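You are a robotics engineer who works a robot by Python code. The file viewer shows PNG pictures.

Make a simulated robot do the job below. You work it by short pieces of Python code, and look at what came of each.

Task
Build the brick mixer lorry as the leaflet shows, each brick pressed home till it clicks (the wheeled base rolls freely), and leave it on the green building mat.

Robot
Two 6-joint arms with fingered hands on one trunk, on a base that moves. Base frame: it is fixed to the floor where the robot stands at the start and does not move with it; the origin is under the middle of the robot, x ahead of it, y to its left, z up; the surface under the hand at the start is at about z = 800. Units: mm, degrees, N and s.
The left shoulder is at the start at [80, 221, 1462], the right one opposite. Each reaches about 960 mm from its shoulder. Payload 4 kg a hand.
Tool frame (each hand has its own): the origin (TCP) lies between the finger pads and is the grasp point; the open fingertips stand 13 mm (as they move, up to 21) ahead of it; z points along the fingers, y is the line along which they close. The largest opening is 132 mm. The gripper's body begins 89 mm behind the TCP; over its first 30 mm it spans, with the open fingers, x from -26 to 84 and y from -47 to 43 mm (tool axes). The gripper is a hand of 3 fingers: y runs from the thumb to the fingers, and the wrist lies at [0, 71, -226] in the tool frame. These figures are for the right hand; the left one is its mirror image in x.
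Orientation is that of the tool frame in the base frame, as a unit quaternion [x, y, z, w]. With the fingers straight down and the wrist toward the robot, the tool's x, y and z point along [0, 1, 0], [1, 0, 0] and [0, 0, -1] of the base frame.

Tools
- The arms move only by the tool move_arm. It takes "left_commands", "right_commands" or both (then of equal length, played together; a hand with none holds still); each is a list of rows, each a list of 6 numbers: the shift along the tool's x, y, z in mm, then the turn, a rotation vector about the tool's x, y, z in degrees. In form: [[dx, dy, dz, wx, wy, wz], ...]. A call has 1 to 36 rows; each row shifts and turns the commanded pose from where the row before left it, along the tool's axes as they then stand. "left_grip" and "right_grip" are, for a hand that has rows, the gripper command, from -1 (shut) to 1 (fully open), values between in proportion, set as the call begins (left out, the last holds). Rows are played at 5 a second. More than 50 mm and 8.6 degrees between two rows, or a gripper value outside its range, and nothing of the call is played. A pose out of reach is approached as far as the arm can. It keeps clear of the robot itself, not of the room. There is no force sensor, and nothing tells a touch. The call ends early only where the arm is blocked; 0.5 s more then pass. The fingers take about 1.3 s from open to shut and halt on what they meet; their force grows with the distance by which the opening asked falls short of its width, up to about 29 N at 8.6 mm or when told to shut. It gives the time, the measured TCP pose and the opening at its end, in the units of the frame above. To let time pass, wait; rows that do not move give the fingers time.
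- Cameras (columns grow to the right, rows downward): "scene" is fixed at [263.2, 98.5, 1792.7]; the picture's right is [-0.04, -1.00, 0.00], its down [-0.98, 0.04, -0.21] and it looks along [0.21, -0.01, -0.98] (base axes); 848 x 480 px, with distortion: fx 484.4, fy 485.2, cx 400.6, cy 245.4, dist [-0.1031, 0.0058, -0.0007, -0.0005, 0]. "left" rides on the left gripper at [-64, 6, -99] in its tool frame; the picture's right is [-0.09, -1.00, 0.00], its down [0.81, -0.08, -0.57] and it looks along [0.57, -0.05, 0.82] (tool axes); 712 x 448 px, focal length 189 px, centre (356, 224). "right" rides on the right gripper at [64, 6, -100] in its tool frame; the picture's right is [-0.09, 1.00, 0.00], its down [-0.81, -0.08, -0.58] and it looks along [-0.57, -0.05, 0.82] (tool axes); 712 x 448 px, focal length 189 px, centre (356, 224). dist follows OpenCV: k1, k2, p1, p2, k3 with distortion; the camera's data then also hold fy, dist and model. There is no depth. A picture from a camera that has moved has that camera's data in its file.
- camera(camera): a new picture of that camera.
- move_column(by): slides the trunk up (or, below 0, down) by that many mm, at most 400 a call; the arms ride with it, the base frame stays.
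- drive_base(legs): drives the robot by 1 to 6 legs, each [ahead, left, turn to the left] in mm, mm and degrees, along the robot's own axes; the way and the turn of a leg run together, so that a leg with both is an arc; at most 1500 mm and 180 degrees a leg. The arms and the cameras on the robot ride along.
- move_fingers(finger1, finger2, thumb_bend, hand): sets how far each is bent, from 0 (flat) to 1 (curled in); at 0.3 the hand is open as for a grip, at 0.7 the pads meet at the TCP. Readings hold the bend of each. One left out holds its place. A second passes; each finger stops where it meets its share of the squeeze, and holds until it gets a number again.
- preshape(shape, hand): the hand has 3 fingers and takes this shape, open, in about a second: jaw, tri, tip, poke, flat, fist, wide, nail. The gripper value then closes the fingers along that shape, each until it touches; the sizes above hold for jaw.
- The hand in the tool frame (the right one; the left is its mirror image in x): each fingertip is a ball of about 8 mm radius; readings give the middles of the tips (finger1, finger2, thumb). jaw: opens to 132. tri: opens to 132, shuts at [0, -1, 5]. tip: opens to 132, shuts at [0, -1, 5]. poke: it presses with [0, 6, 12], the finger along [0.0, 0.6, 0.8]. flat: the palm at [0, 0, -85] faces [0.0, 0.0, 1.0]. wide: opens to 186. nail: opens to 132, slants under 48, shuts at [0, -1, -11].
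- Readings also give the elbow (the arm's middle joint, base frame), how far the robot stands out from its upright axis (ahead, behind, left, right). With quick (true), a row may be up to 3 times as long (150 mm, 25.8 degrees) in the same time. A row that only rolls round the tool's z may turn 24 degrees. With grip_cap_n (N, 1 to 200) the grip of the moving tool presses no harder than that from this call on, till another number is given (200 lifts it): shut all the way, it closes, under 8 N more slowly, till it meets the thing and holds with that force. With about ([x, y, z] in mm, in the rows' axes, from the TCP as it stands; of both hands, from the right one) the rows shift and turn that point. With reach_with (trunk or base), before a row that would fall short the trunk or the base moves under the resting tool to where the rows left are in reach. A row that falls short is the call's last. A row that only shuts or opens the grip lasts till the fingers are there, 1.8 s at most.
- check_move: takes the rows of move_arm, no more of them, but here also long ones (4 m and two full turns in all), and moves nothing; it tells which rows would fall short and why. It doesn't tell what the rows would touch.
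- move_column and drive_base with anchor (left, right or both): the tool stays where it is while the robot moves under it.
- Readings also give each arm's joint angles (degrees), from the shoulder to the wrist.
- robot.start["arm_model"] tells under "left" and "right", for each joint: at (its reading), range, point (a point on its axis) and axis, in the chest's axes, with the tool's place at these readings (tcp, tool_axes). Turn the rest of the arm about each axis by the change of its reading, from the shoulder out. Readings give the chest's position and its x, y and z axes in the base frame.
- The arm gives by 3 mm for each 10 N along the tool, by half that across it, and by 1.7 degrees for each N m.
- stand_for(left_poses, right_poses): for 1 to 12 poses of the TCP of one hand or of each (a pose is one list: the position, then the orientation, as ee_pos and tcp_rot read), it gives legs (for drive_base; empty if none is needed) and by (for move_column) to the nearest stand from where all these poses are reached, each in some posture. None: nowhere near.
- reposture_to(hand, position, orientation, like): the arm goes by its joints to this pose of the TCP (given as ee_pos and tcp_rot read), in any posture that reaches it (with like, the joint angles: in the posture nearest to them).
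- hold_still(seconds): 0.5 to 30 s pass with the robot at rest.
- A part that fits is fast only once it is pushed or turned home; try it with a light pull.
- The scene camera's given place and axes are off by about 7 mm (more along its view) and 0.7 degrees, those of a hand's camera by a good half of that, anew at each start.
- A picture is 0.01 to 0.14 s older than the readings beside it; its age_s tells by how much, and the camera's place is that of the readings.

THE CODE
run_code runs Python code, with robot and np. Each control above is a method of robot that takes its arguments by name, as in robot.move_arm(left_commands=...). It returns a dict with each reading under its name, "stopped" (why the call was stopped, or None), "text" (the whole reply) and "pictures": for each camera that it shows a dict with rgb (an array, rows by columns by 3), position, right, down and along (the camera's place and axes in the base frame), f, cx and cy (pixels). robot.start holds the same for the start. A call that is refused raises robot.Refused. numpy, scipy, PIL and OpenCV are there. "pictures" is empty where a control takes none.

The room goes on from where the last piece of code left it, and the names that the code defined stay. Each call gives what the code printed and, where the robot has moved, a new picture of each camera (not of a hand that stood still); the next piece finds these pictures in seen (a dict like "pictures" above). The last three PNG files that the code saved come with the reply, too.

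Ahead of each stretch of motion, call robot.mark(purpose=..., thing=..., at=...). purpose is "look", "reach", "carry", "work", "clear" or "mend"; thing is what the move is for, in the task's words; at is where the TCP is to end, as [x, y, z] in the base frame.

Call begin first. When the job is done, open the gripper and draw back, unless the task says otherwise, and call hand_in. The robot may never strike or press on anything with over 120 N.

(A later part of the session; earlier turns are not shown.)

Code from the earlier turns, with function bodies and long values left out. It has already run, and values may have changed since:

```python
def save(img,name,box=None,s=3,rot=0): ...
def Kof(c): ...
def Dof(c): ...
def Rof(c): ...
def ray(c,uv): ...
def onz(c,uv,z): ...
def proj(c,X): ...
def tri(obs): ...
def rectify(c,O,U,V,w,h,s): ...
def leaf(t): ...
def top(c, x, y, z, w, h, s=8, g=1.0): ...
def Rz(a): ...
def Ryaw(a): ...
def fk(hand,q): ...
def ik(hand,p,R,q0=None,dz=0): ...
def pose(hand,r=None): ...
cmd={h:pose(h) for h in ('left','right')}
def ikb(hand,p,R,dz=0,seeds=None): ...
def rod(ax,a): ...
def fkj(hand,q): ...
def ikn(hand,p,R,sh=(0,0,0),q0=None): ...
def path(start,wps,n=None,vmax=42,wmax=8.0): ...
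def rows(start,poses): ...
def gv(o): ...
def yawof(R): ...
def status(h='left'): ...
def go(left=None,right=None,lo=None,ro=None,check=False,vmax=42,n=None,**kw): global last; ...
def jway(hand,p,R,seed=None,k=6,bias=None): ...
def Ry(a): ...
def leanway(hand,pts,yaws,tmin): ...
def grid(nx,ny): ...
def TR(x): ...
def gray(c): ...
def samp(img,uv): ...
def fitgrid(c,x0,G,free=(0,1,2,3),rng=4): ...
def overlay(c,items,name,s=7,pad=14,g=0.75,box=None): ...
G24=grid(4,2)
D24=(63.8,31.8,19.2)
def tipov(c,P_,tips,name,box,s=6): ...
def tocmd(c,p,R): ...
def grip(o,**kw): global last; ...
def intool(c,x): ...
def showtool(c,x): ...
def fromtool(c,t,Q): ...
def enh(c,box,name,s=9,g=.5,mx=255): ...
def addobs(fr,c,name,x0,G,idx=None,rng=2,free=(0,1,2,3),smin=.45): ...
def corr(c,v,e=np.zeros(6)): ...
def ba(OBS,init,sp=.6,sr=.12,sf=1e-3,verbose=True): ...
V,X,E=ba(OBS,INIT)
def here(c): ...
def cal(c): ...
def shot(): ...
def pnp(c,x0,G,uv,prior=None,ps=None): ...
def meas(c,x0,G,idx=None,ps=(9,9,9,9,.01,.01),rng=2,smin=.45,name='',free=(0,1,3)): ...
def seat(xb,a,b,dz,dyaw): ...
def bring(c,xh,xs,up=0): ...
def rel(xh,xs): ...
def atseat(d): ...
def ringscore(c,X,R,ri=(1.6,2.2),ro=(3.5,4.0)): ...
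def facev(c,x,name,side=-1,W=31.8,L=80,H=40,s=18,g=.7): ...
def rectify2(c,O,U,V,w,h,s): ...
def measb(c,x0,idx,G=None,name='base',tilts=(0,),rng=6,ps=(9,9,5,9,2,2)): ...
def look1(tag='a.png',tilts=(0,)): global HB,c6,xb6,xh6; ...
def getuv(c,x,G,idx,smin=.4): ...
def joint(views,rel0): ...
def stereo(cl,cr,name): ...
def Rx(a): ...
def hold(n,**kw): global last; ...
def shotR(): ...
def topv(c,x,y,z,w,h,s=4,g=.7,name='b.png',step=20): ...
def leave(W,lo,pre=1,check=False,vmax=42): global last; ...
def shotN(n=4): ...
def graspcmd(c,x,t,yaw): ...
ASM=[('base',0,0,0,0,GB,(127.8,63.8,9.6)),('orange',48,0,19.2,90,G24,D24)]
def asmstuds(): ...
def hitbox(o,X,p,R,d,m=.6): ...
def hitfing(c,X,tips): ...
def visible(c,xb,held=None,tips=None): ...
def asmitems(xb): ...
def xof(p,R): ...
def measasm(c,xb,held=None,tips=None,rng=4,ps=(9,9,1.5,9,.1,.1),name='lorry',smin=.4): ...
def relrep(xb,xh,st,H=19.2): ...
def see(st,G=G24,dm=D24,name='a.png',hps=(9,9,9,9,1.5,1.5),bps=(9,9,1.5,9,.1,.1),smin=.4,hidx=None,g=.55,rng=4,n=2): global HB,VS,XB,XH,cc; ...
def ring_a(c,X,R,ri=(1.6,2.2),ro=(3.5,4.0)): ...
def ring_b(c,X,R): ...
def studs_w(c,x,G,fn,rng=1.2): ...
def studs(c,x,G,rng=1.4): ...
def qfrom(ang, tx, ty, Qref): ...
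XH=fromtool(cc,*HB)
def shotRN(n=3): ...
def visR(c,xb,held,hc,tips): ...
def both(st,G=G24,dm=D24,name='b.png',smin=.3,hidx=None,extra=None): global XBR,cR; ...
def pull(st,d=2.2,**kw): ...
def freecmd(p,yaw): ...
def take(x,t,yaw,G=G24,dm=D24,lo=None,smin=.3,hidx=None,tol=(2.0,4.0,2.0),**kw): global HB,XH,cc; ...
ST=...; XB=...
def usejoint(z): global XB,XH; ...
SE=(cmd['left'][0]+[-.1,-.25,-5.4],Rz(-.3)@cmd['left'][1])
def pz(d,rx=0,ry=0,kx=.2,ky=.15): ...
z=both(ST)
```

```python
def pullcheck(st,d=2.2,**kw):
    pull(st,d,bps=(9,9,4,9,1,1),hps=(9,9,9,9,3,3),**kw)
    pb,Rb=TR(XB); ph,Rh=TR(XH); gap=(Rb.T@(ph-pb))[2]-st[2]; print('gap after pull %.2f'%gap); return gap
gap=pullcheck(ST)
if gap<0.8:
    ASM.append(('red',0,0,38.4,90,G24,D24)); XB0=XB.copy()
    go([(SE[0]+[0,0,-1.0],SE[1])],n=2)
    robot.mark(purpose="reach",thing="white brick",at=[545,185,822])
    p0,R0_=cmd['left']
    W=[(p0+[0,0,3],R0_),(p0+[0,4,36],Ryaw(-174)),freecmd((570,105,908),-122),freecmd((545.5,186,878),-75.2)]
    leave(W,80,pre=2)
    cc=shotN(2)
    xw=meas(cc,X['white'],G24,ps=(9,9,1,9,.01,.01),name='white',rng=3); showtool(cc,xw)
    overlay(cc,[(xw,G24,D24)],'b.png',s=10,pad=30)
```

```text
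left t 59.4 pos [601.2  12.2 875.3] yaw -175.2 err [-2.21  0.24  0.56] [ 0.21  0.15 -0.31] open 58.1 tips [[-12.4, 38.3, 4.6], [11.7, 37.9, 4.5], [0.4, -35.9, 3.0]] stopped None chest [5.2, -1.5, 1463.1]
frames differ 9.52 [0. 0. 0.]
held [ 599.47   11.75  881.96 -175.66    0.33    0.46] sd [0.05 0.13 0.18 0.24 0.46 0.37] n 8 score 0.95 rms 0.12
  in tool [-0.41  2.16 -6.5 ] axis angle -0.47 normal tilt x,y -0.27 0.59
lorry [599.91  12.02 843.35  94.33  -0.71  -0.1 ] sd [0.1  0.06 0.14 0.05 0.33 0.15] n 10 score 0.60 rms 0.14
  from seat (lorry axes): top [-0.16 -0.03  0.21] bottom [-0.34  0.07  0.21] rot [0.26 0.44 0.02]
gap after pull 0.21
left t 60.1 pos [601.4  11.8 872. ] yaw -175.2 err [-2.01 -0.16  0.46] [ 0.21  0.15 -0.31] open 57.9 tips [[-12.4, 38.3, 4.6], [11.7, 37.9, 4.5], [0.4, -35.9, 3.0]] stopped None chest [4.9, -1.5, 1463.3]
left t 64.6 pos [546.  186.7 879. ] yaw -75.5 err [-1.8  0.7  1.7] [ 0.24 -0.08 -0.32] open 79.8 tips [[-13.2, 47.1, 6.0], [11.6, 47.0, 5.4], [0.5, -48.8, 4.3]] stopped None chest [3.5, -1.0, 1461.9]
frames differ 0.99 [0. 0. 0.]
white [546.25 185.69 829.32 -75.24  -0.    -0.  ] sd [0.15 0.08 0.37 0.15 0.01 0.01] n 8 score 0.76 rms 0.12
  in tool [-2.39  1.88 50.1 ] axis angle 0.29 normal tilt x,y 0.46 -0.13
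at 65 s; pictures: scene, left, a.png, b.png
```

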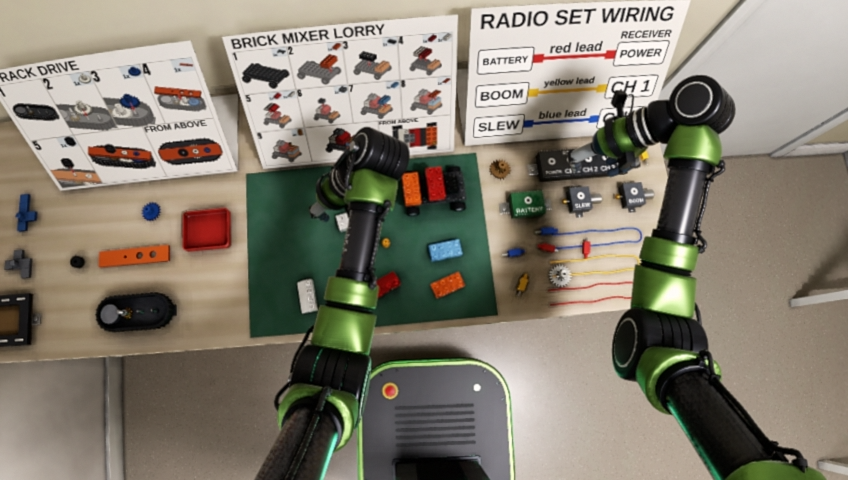

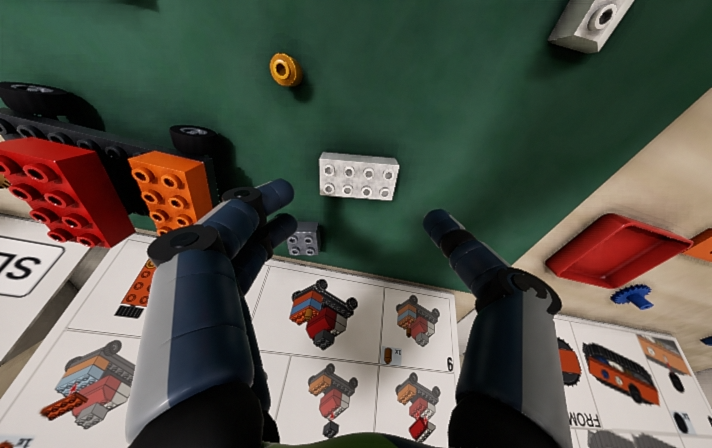

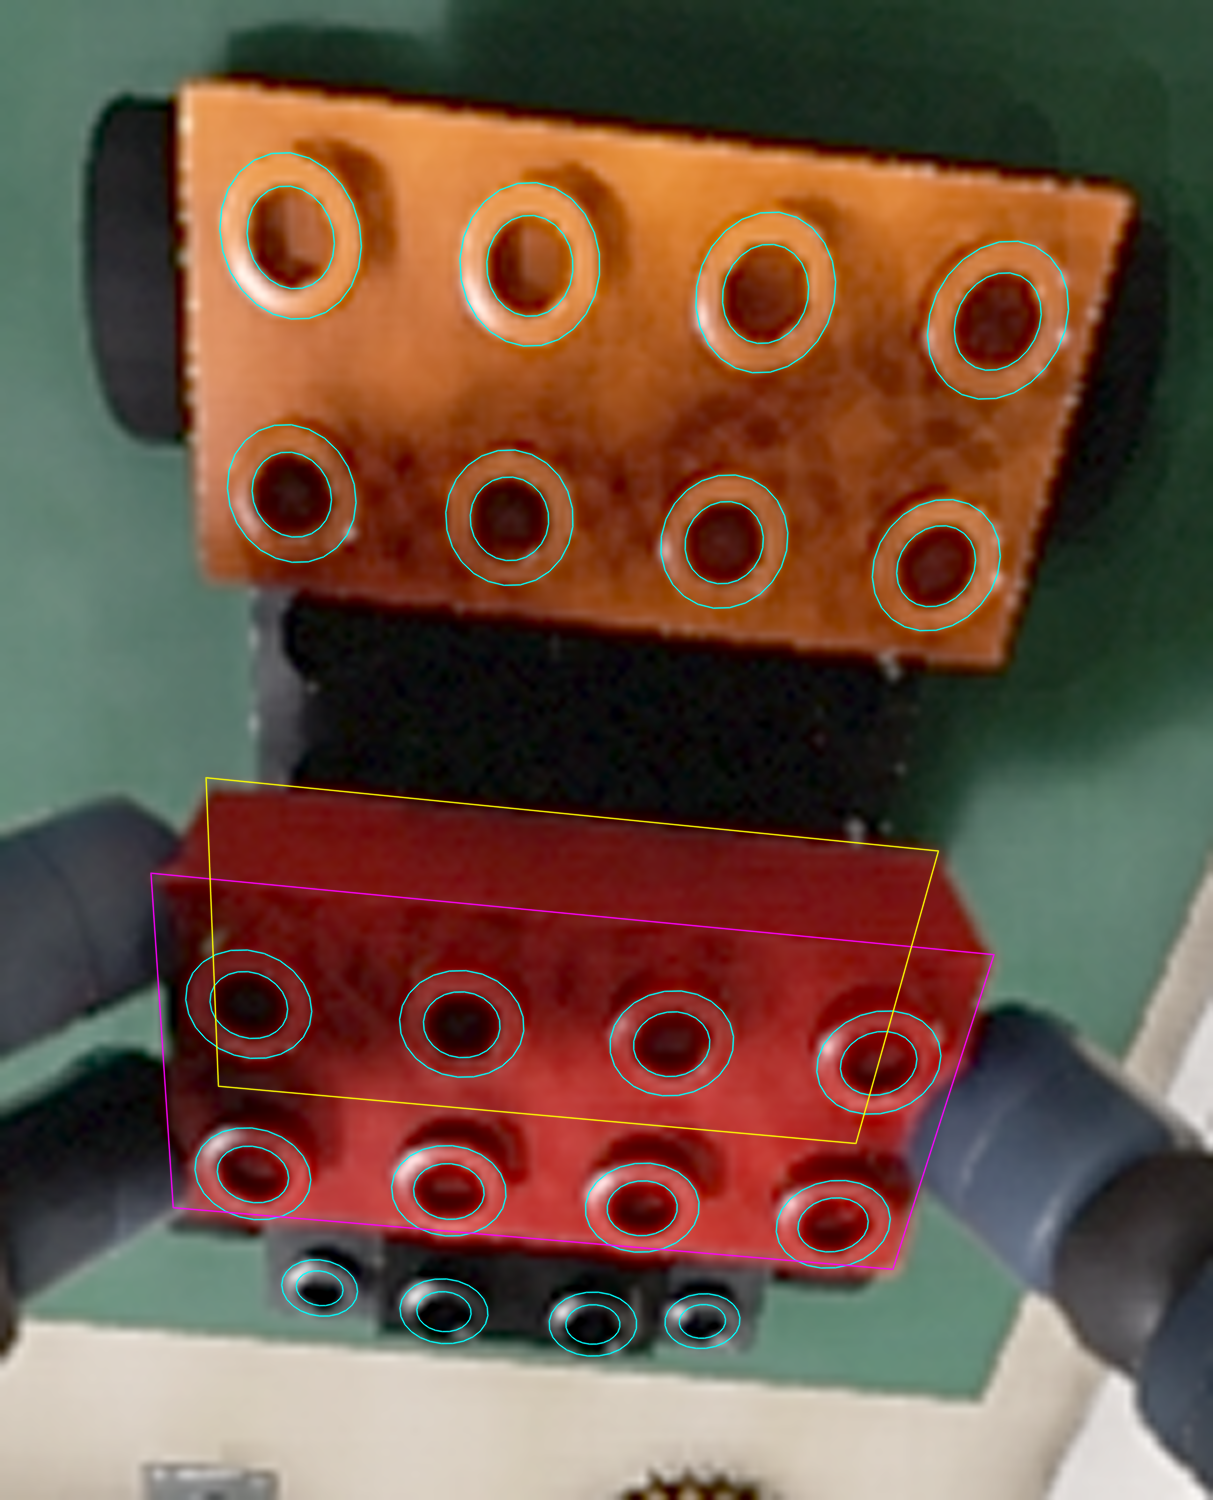

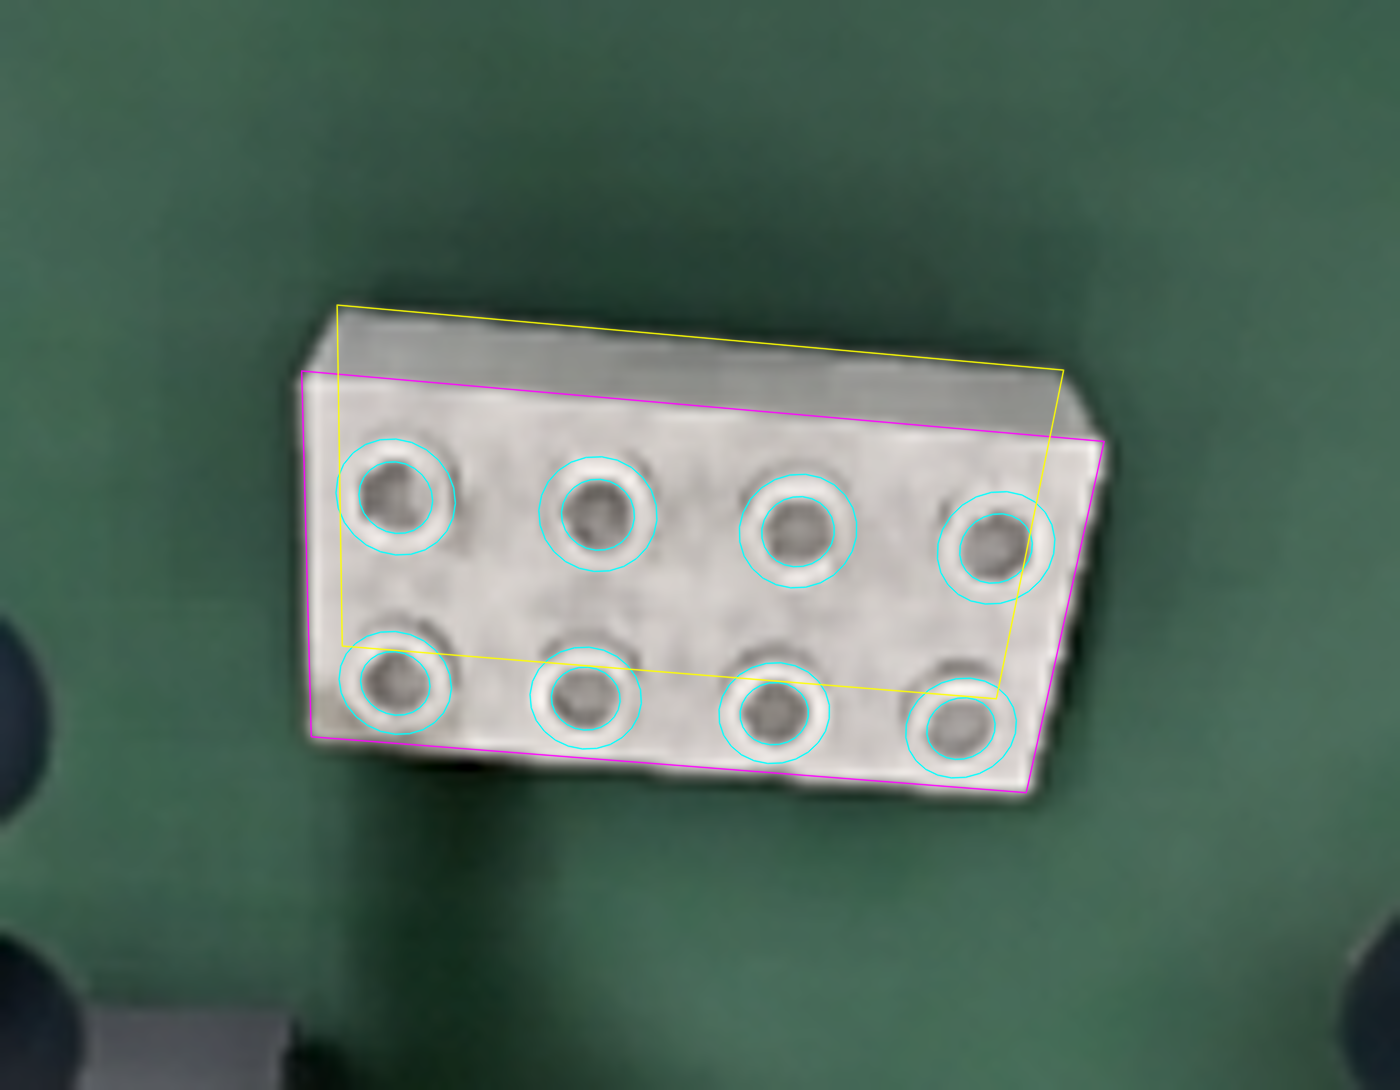

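```python
if take(xw,(-1.6,1.2,-6),-75.2,tol=(1.3,4,2)):
    XB=np.array([600.0,11.8,841.2,94.35,0,0]); ST=(-32,0,38.4,90)
    robot.mark(purpose="carry",thing="white brick",at=[602,-20,874])
    p0,R0_=cmd['left']; end=bring(cc,XH,seat(XB,-33.5,0,38.4,90),30)
    W=[(p0+[0,-2,48],R0_),freecmd((570,100,918),-120),(end[0]+[-4,25,12],Rz(10)@end[1]),end]
    go(W,check=True); go(W); see(ST)
```

```text
left t 65.7 pos [545.4 185.9 822.2] yaw -75.1 err [-2.16  0.53  1.02] [ 0.17  0.16 -0.2 ] open 79.8 tips [[-13.2, 47.1, 6.0], [11.6, 47.0, 5.4], [0.5, -48.8, 4.3]] stopped None chest [3.8, -1.1, 1461.9]
frames differ 0.0 [0. 0. 0.]
before [544.97 186.24 828.55 -75.09   0.    -0.  ] sd [0.1  0.05 0.16 0.11 0.01 0.01] n 8 score 0.83 rms 0.09
  in tool [-1.31  0.75 -6.23] axis angle -0.07 normal tilt x,y -0.52 0.13
left t 67.2 pos [545.3 185.9 822.3] yaw -75.1 err [-2.26  0.53  1.12] [ 0.17  0.16 -0.2 ] open 57.8 tips [[-11.9, 37.8, 4.4], [12.7, 38.6, 5.1], [0.4, -37.3, 3.1]] stopped None chest [3.6, -1.1, 1461.9]
frames differ 2.38 [0. 0. 0.]
gripped [545.15 185.68 829.38 -74.98   0.08  -0.12] sd [0.1  0.05 0.16 0.19 0.39 0.32] n 8 score 0.82 rms 0.04
  in tool [-1.23  1.39 -7.09] axis angle 0.05 normal tilt x,y -0.53 0.05
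15 rows: every row is in reach
left fingertips at the last pose, as now bent (base frame): [[564.0, -15.0, 896.0], [566.0, -39.0, 896.0], [640.0, -22.0, 898.0]]
left t 70.7 pos [601.5 -24.8 901.4] yaw -175.7 err [-4.13 -0.2   0.  ] [ 0.11 -0.03 -0.17] open 57.9 tips [[-11.9, 37.8, 4.4], [12.7, 38.6, 5.1], [-0.1, -36.2, 3.6]] stopped None chest [3.9, -2.0, 1463.3]
frames differ 8.47 [0. 0. 0.]
held [ 602.21  -24.45  910.   -175.91   -0.62   -0.1 ] sd [0.04 0.12 0.17 0.22 0.4  0.36] n 8 score 0.95 rms 0.09
  in tool [-1.11  1.71 -7.16] axis angle -0.19 normal tilt x,y 0.11 -0.08
lorry [601.76  12.53 842.32  94.5    0.11   0.05] sd [0.06 0.04 0.12 0.05 0.1  0.08] n 18 score 0.80 rms 0.24
  from seat (lorry axes): top [-4.96  2.58 29.24] bottom [-4.68  2.58 29.24] rot [-0.01 -0.67 -0.41]
at 71 s; pictures: scene, left, c.png, a.png
```

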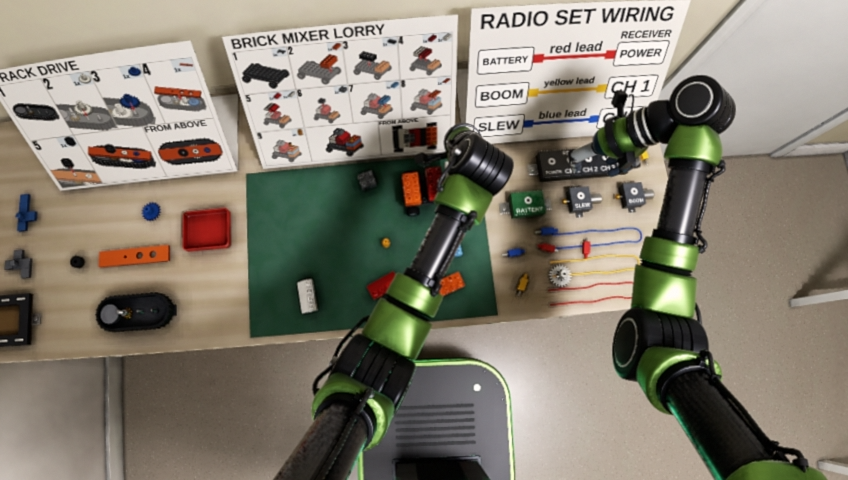

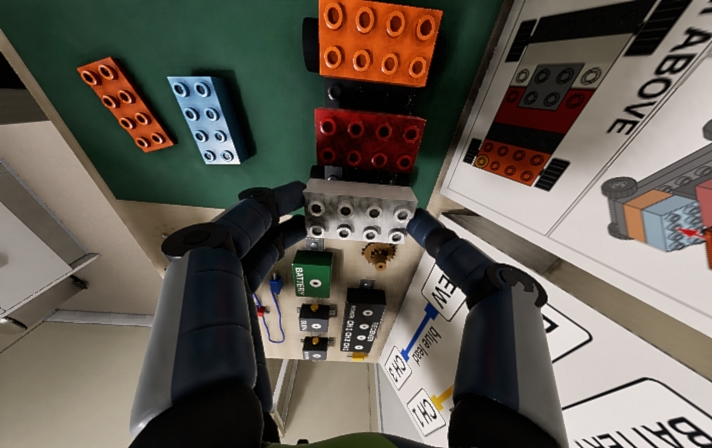

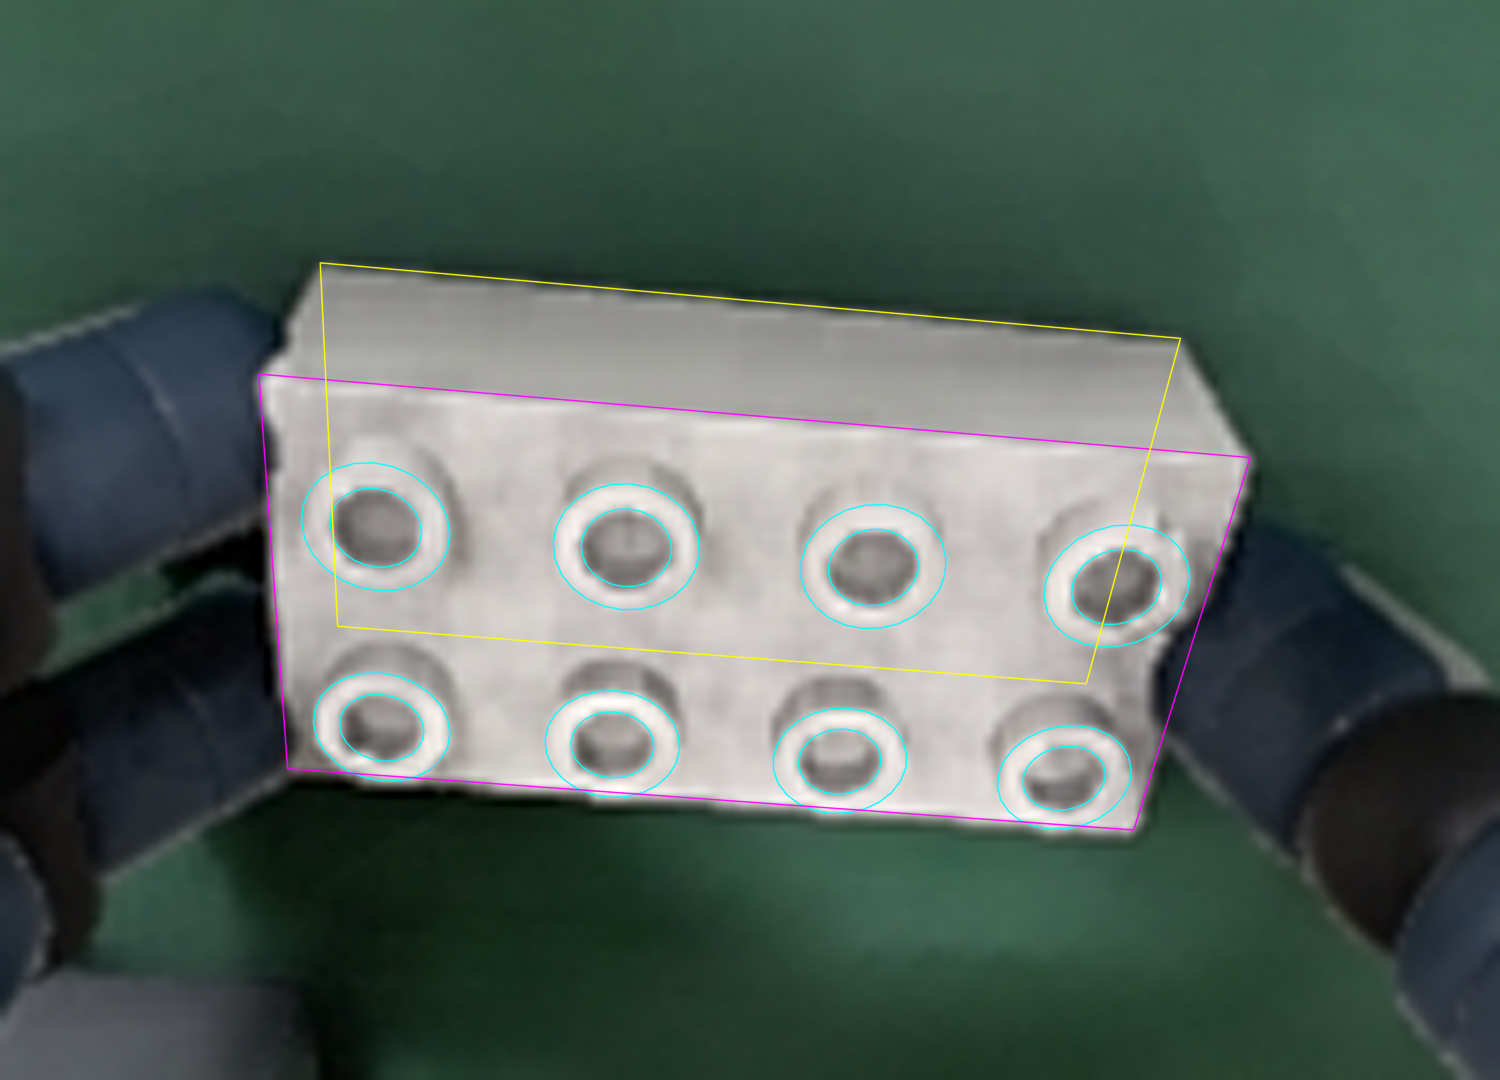

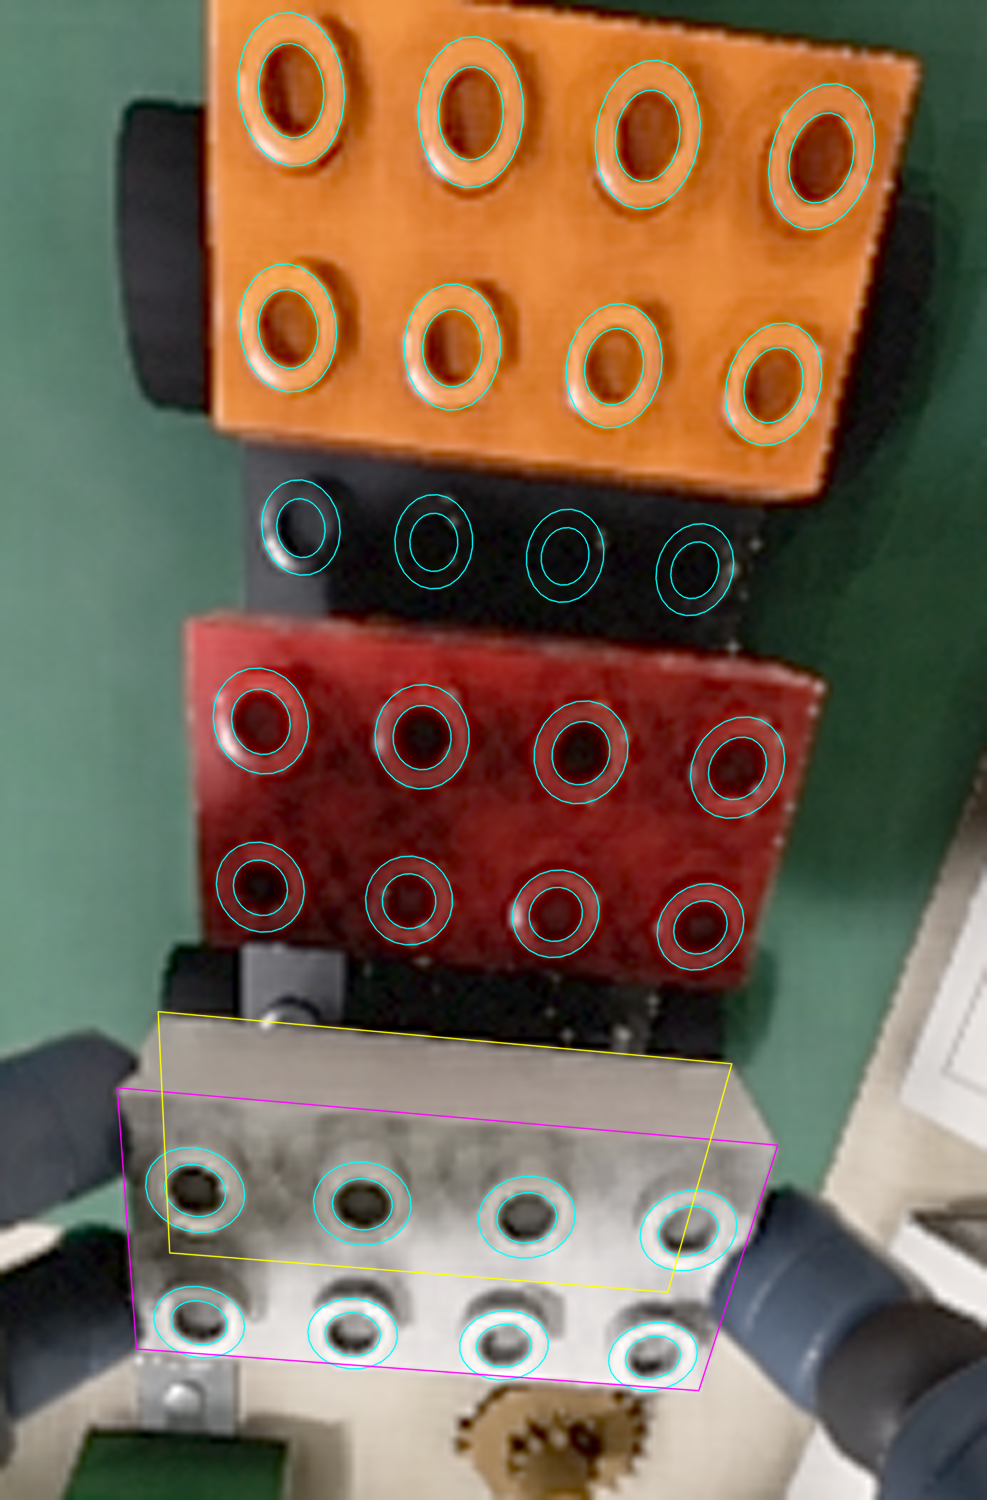

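```python
w1=bring(cc,XH,seat(XB,-33.8,0,38.4,90),20); w2=bring(cc,XH,seat(XB,-33.3,0,38.4,90),13); w3=bring(cc,XH,seat(XB,-32.3,0,38.4,90),6.2)
go([w1,w2,w3],vmax=5)
see(ST); z=both(ST); print(z[6:12],z[12:])
```

```text
left t 72.3 pos [604.1 -20.1 878.5] yaw -175.6 err [-3.64 -0.21  0.16] [ 0.32  0.02 -0.5 ] open 57.9 tips [[-11.9, 37.8, 4.4], [12.7, 38.6, 5.1], [-0.1, -36.2, 3.6]] stopped None chest [3.7, -1.8, 1463.3]
frames differ 3.5 [0. 0. 0.]
held [ 603.62  -19.92  884.18 -175.72   -0.27    0.19] sd [0.04 0.12 0.17 0.22 0.39 0.34] n 8 score 0.95 rms 0.08
  in tool [-1.15  1.72 -7.18] axis angle -0.13 normal tilt x,y 0.35 0.02
lorry [600.62  12.07 839.86  94.48   0.25   0.03] sd [0.08 0.03 0.09 0.05 0.13 0.08] n 17 score 0.72 rms 0.26
  from seat (lorry axes): top [-0.15 -0.29  5.91] bottom [-0.03 -0.47  5.91] rot [-0.45 -0.3  -0.2 ]
R lorry [601.06   5.05 839.45  94.51   0.38   0.09] sd [0.1  0.45 0.33 0.07 0.12 0.11] n 16 score 0.82 rms 0.15
rel [-32.03  -0.26  44.52  89.82  -0.29   0.62] sd [0.06 0.05 0.1  0.11 0.3  0.16] rms 0.18971721574785405
[600.53  12.08 839.8   94.43   0.44  -0.01] [601.03   5.24 839.32  94.51   0.4    0.08]
at 72 s; pictures: scene, left, a.png, b.png
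```

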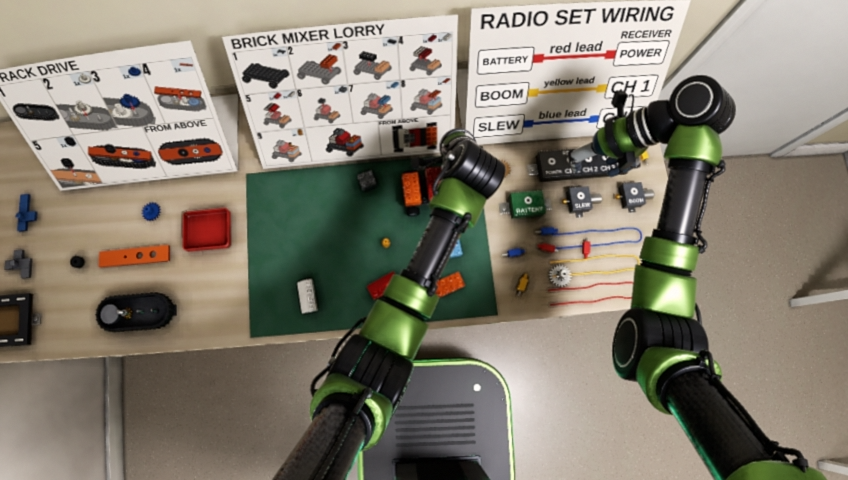

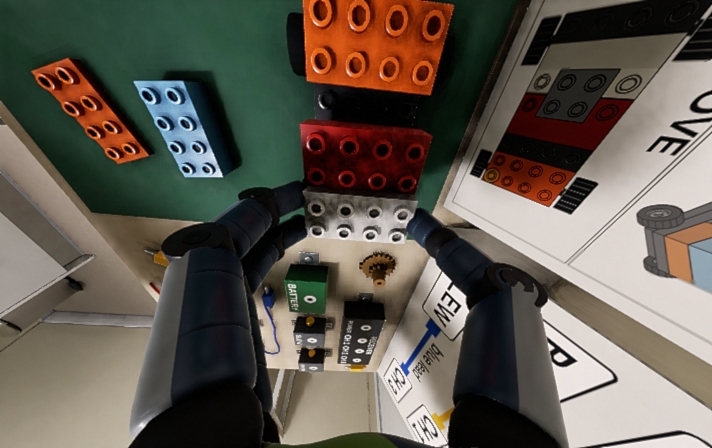

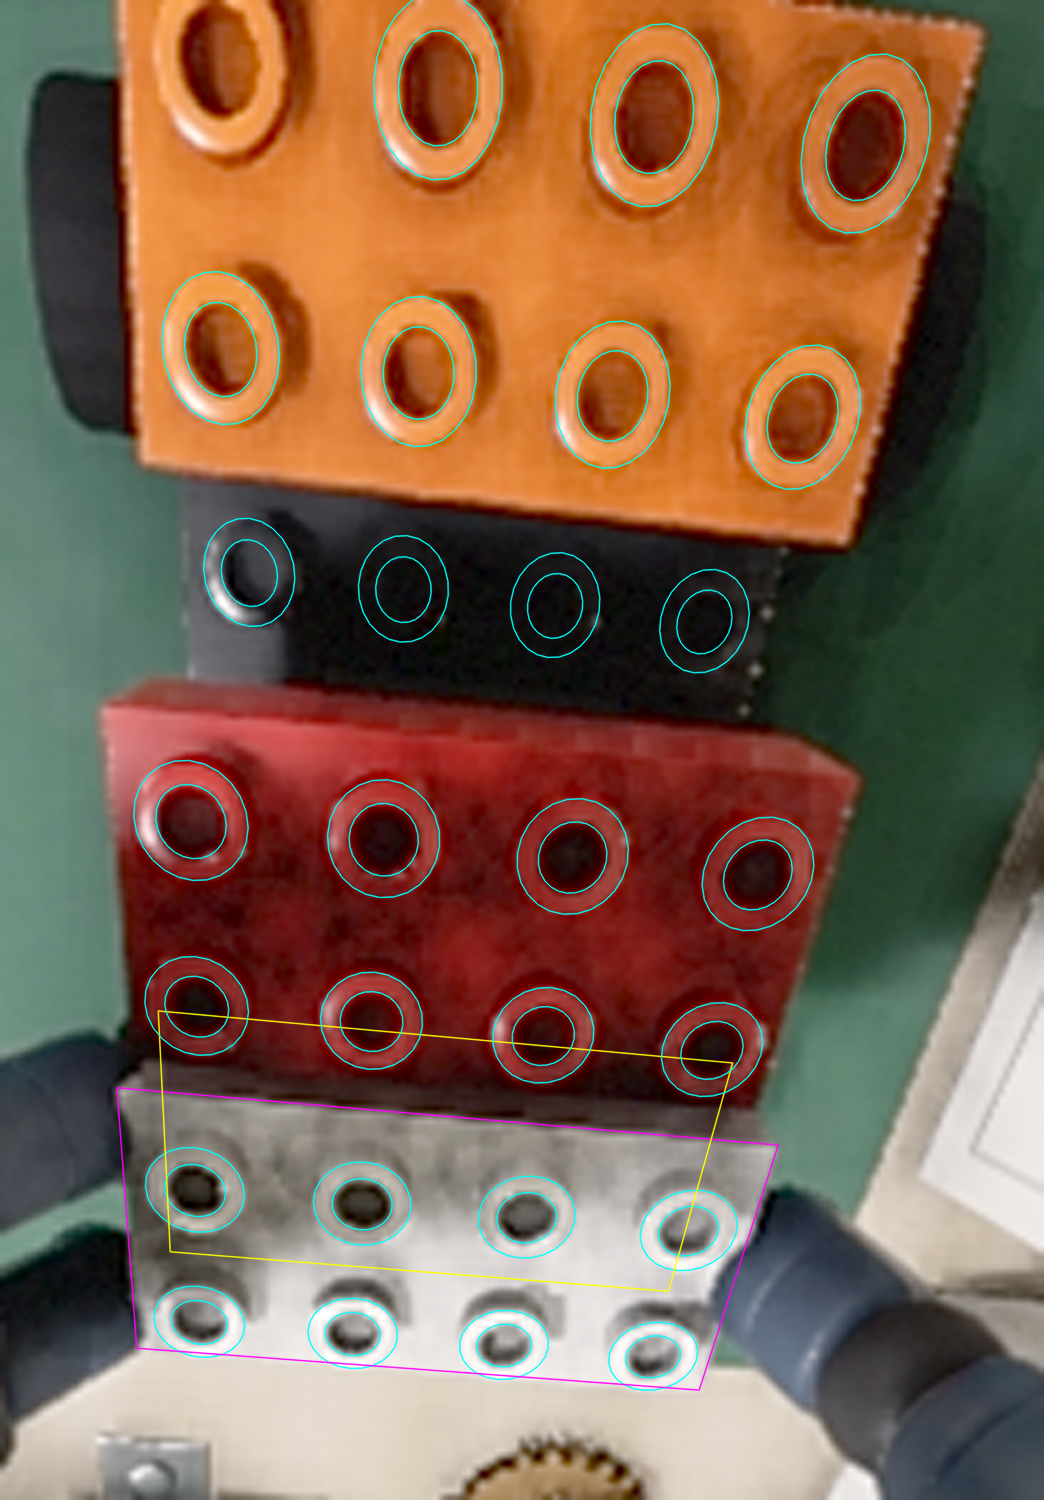

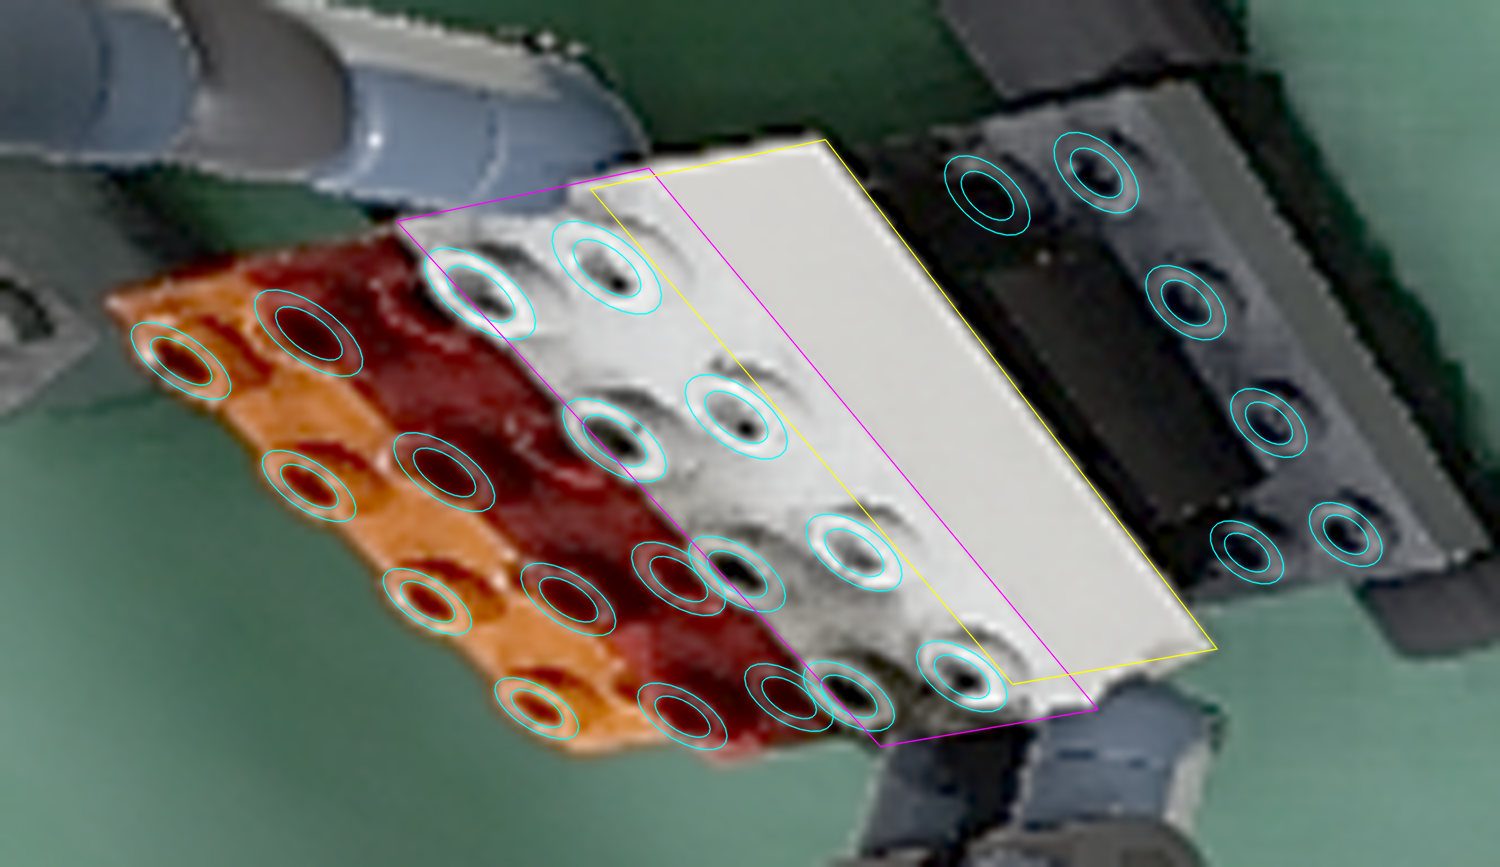

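```python
def offs(z,st): return z[:3]-np.array(st[:3])
def touch(st,d=1.0,**kw):
    go([(SE[0]+[0,0,d],SE[1])],vmax=1.7)
    see(st,bps=(9,9,1.5,9,.2,.2),hps=(9,9,9,9,3,3),**kw)
robot.mark(purpose="work",thing="white brick",at=[604,-20,872])
SE=(cmd['left'][0]+[-.35,0,-6.0],Rz(.15)@Ry(-.2)@cmd['left'][1])
touch(ST); z=both(ST); e=offs(z,ST); print('entered?',e)
if e[2]<3.7 and np.abs(e[:2]).max()<.7:
    go([pz(-13,ry=1.2)],vmax=2.8)
    see(ST,bps=(9,9,1.5,9,.4,.4),hps=(9,9,9,9,3,3)); z=both(ST); print('pressed',offs(z,ST))
```

```text
left t 73.1 pos [605.6 -19.7 875.2] yaw -175.5 err [-1.79  0.19  1.86] [ 0.25  0.13 -0.57] open 57.9 tips [[-11.9, 37.8, 4.4], [12.7, 38.6, 5.1], [-0.1, -36.2, 3.6]] stopped None chest [3.0, -1.5, 1462.1]
frames differ 2.29 [0. 0. 0.]
held [ 604.3   -19.56  881.87 -175.63   -0.33    0.29] sd [0.05 0.13 0.18 0.23 0.42 0.36] n 8 score 0.96 rms 0.12
  in tool [-1.13  1.79 -7.41] axis angle -0.07 normal tilt x,y 0.36 0.03
lorry [601.76  12.33 840.5   94.83   0.2    0.09] sd [0.06 0.04 0.1  0.04 0.1  0.11] n 18 score 0.81 rms 0.25
  from seat (lorry axes): top [-0.05  0.3   2.92] bottom [0.12 0.1  2.92] rot [-0.49 -0.41 -0.46]
R lorry [601.63   5.11 839.53  94.89   0.35   0.17] sd [0.08 0.35 0.25 0.07 0.11 0.09] n 18 score 0.81 rms 0.12
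rel [-31.9    0.31  41.56  89.53  -0.35   0.54] sd [0.06 0.05 0.08 0.11 0.3  0.15] rms 0.1749683142992751
entered? [0.1  0.31 3.16]
left t 74.5 pos [606.  -19.4 870.2] yaw -175.1 err [ 1.21 -1.46 10.86] [-0.11 -0.43 -0.08] open 57.9 tips [[-11.9, 37.8, 4.4], [12.7, 38.6, 5.1], [-0.1, -36.2, 3.6]] stopped None chest [1.7, -1.1, 1463.2]
frames differ 1.02 [0. 0. 0.]
held [ 603.96  -19.73  879.54 -175.33   -0.06   -0.33] sd [0.05 0.13 0.18 0.24 0.4  0.37] n 8 score 0.96 rms 0.10
  in tool [-1.07  1.98 -8.5 ] axis angle -0.19 normal tilt x,y 0.40 0.08
lorry [601.09  12.24 841.38  94.81   0.43  -0.07] sd [0.07 0.05 0.12 0.05 0.13 0.14] n 17 score 0.81 rms 0.31
  from seat (lorry axes): top [-0.06  0.1  -0.2 ] bottom [-0.06  0.06 -0.2 ] rot [-0.1   0.   -0.14]
R lorry [602.33   5.53 841.15  94.81   0.28   0.2 ] sd [0.08 0.34 0.25 0.07 0.12 0.09] n 18 score 0.80 rms 0.20
rel [-31.97   0.05  38.31  89.8   -0.15   0.05] sd [0.06 0.05 0.09 0.12 0.31 0.16] rms 0.22631173619454395
pressed [ 0.03  0.05 -0.09]
at 75 s; pictures: scene, left, a.png, b.png
```

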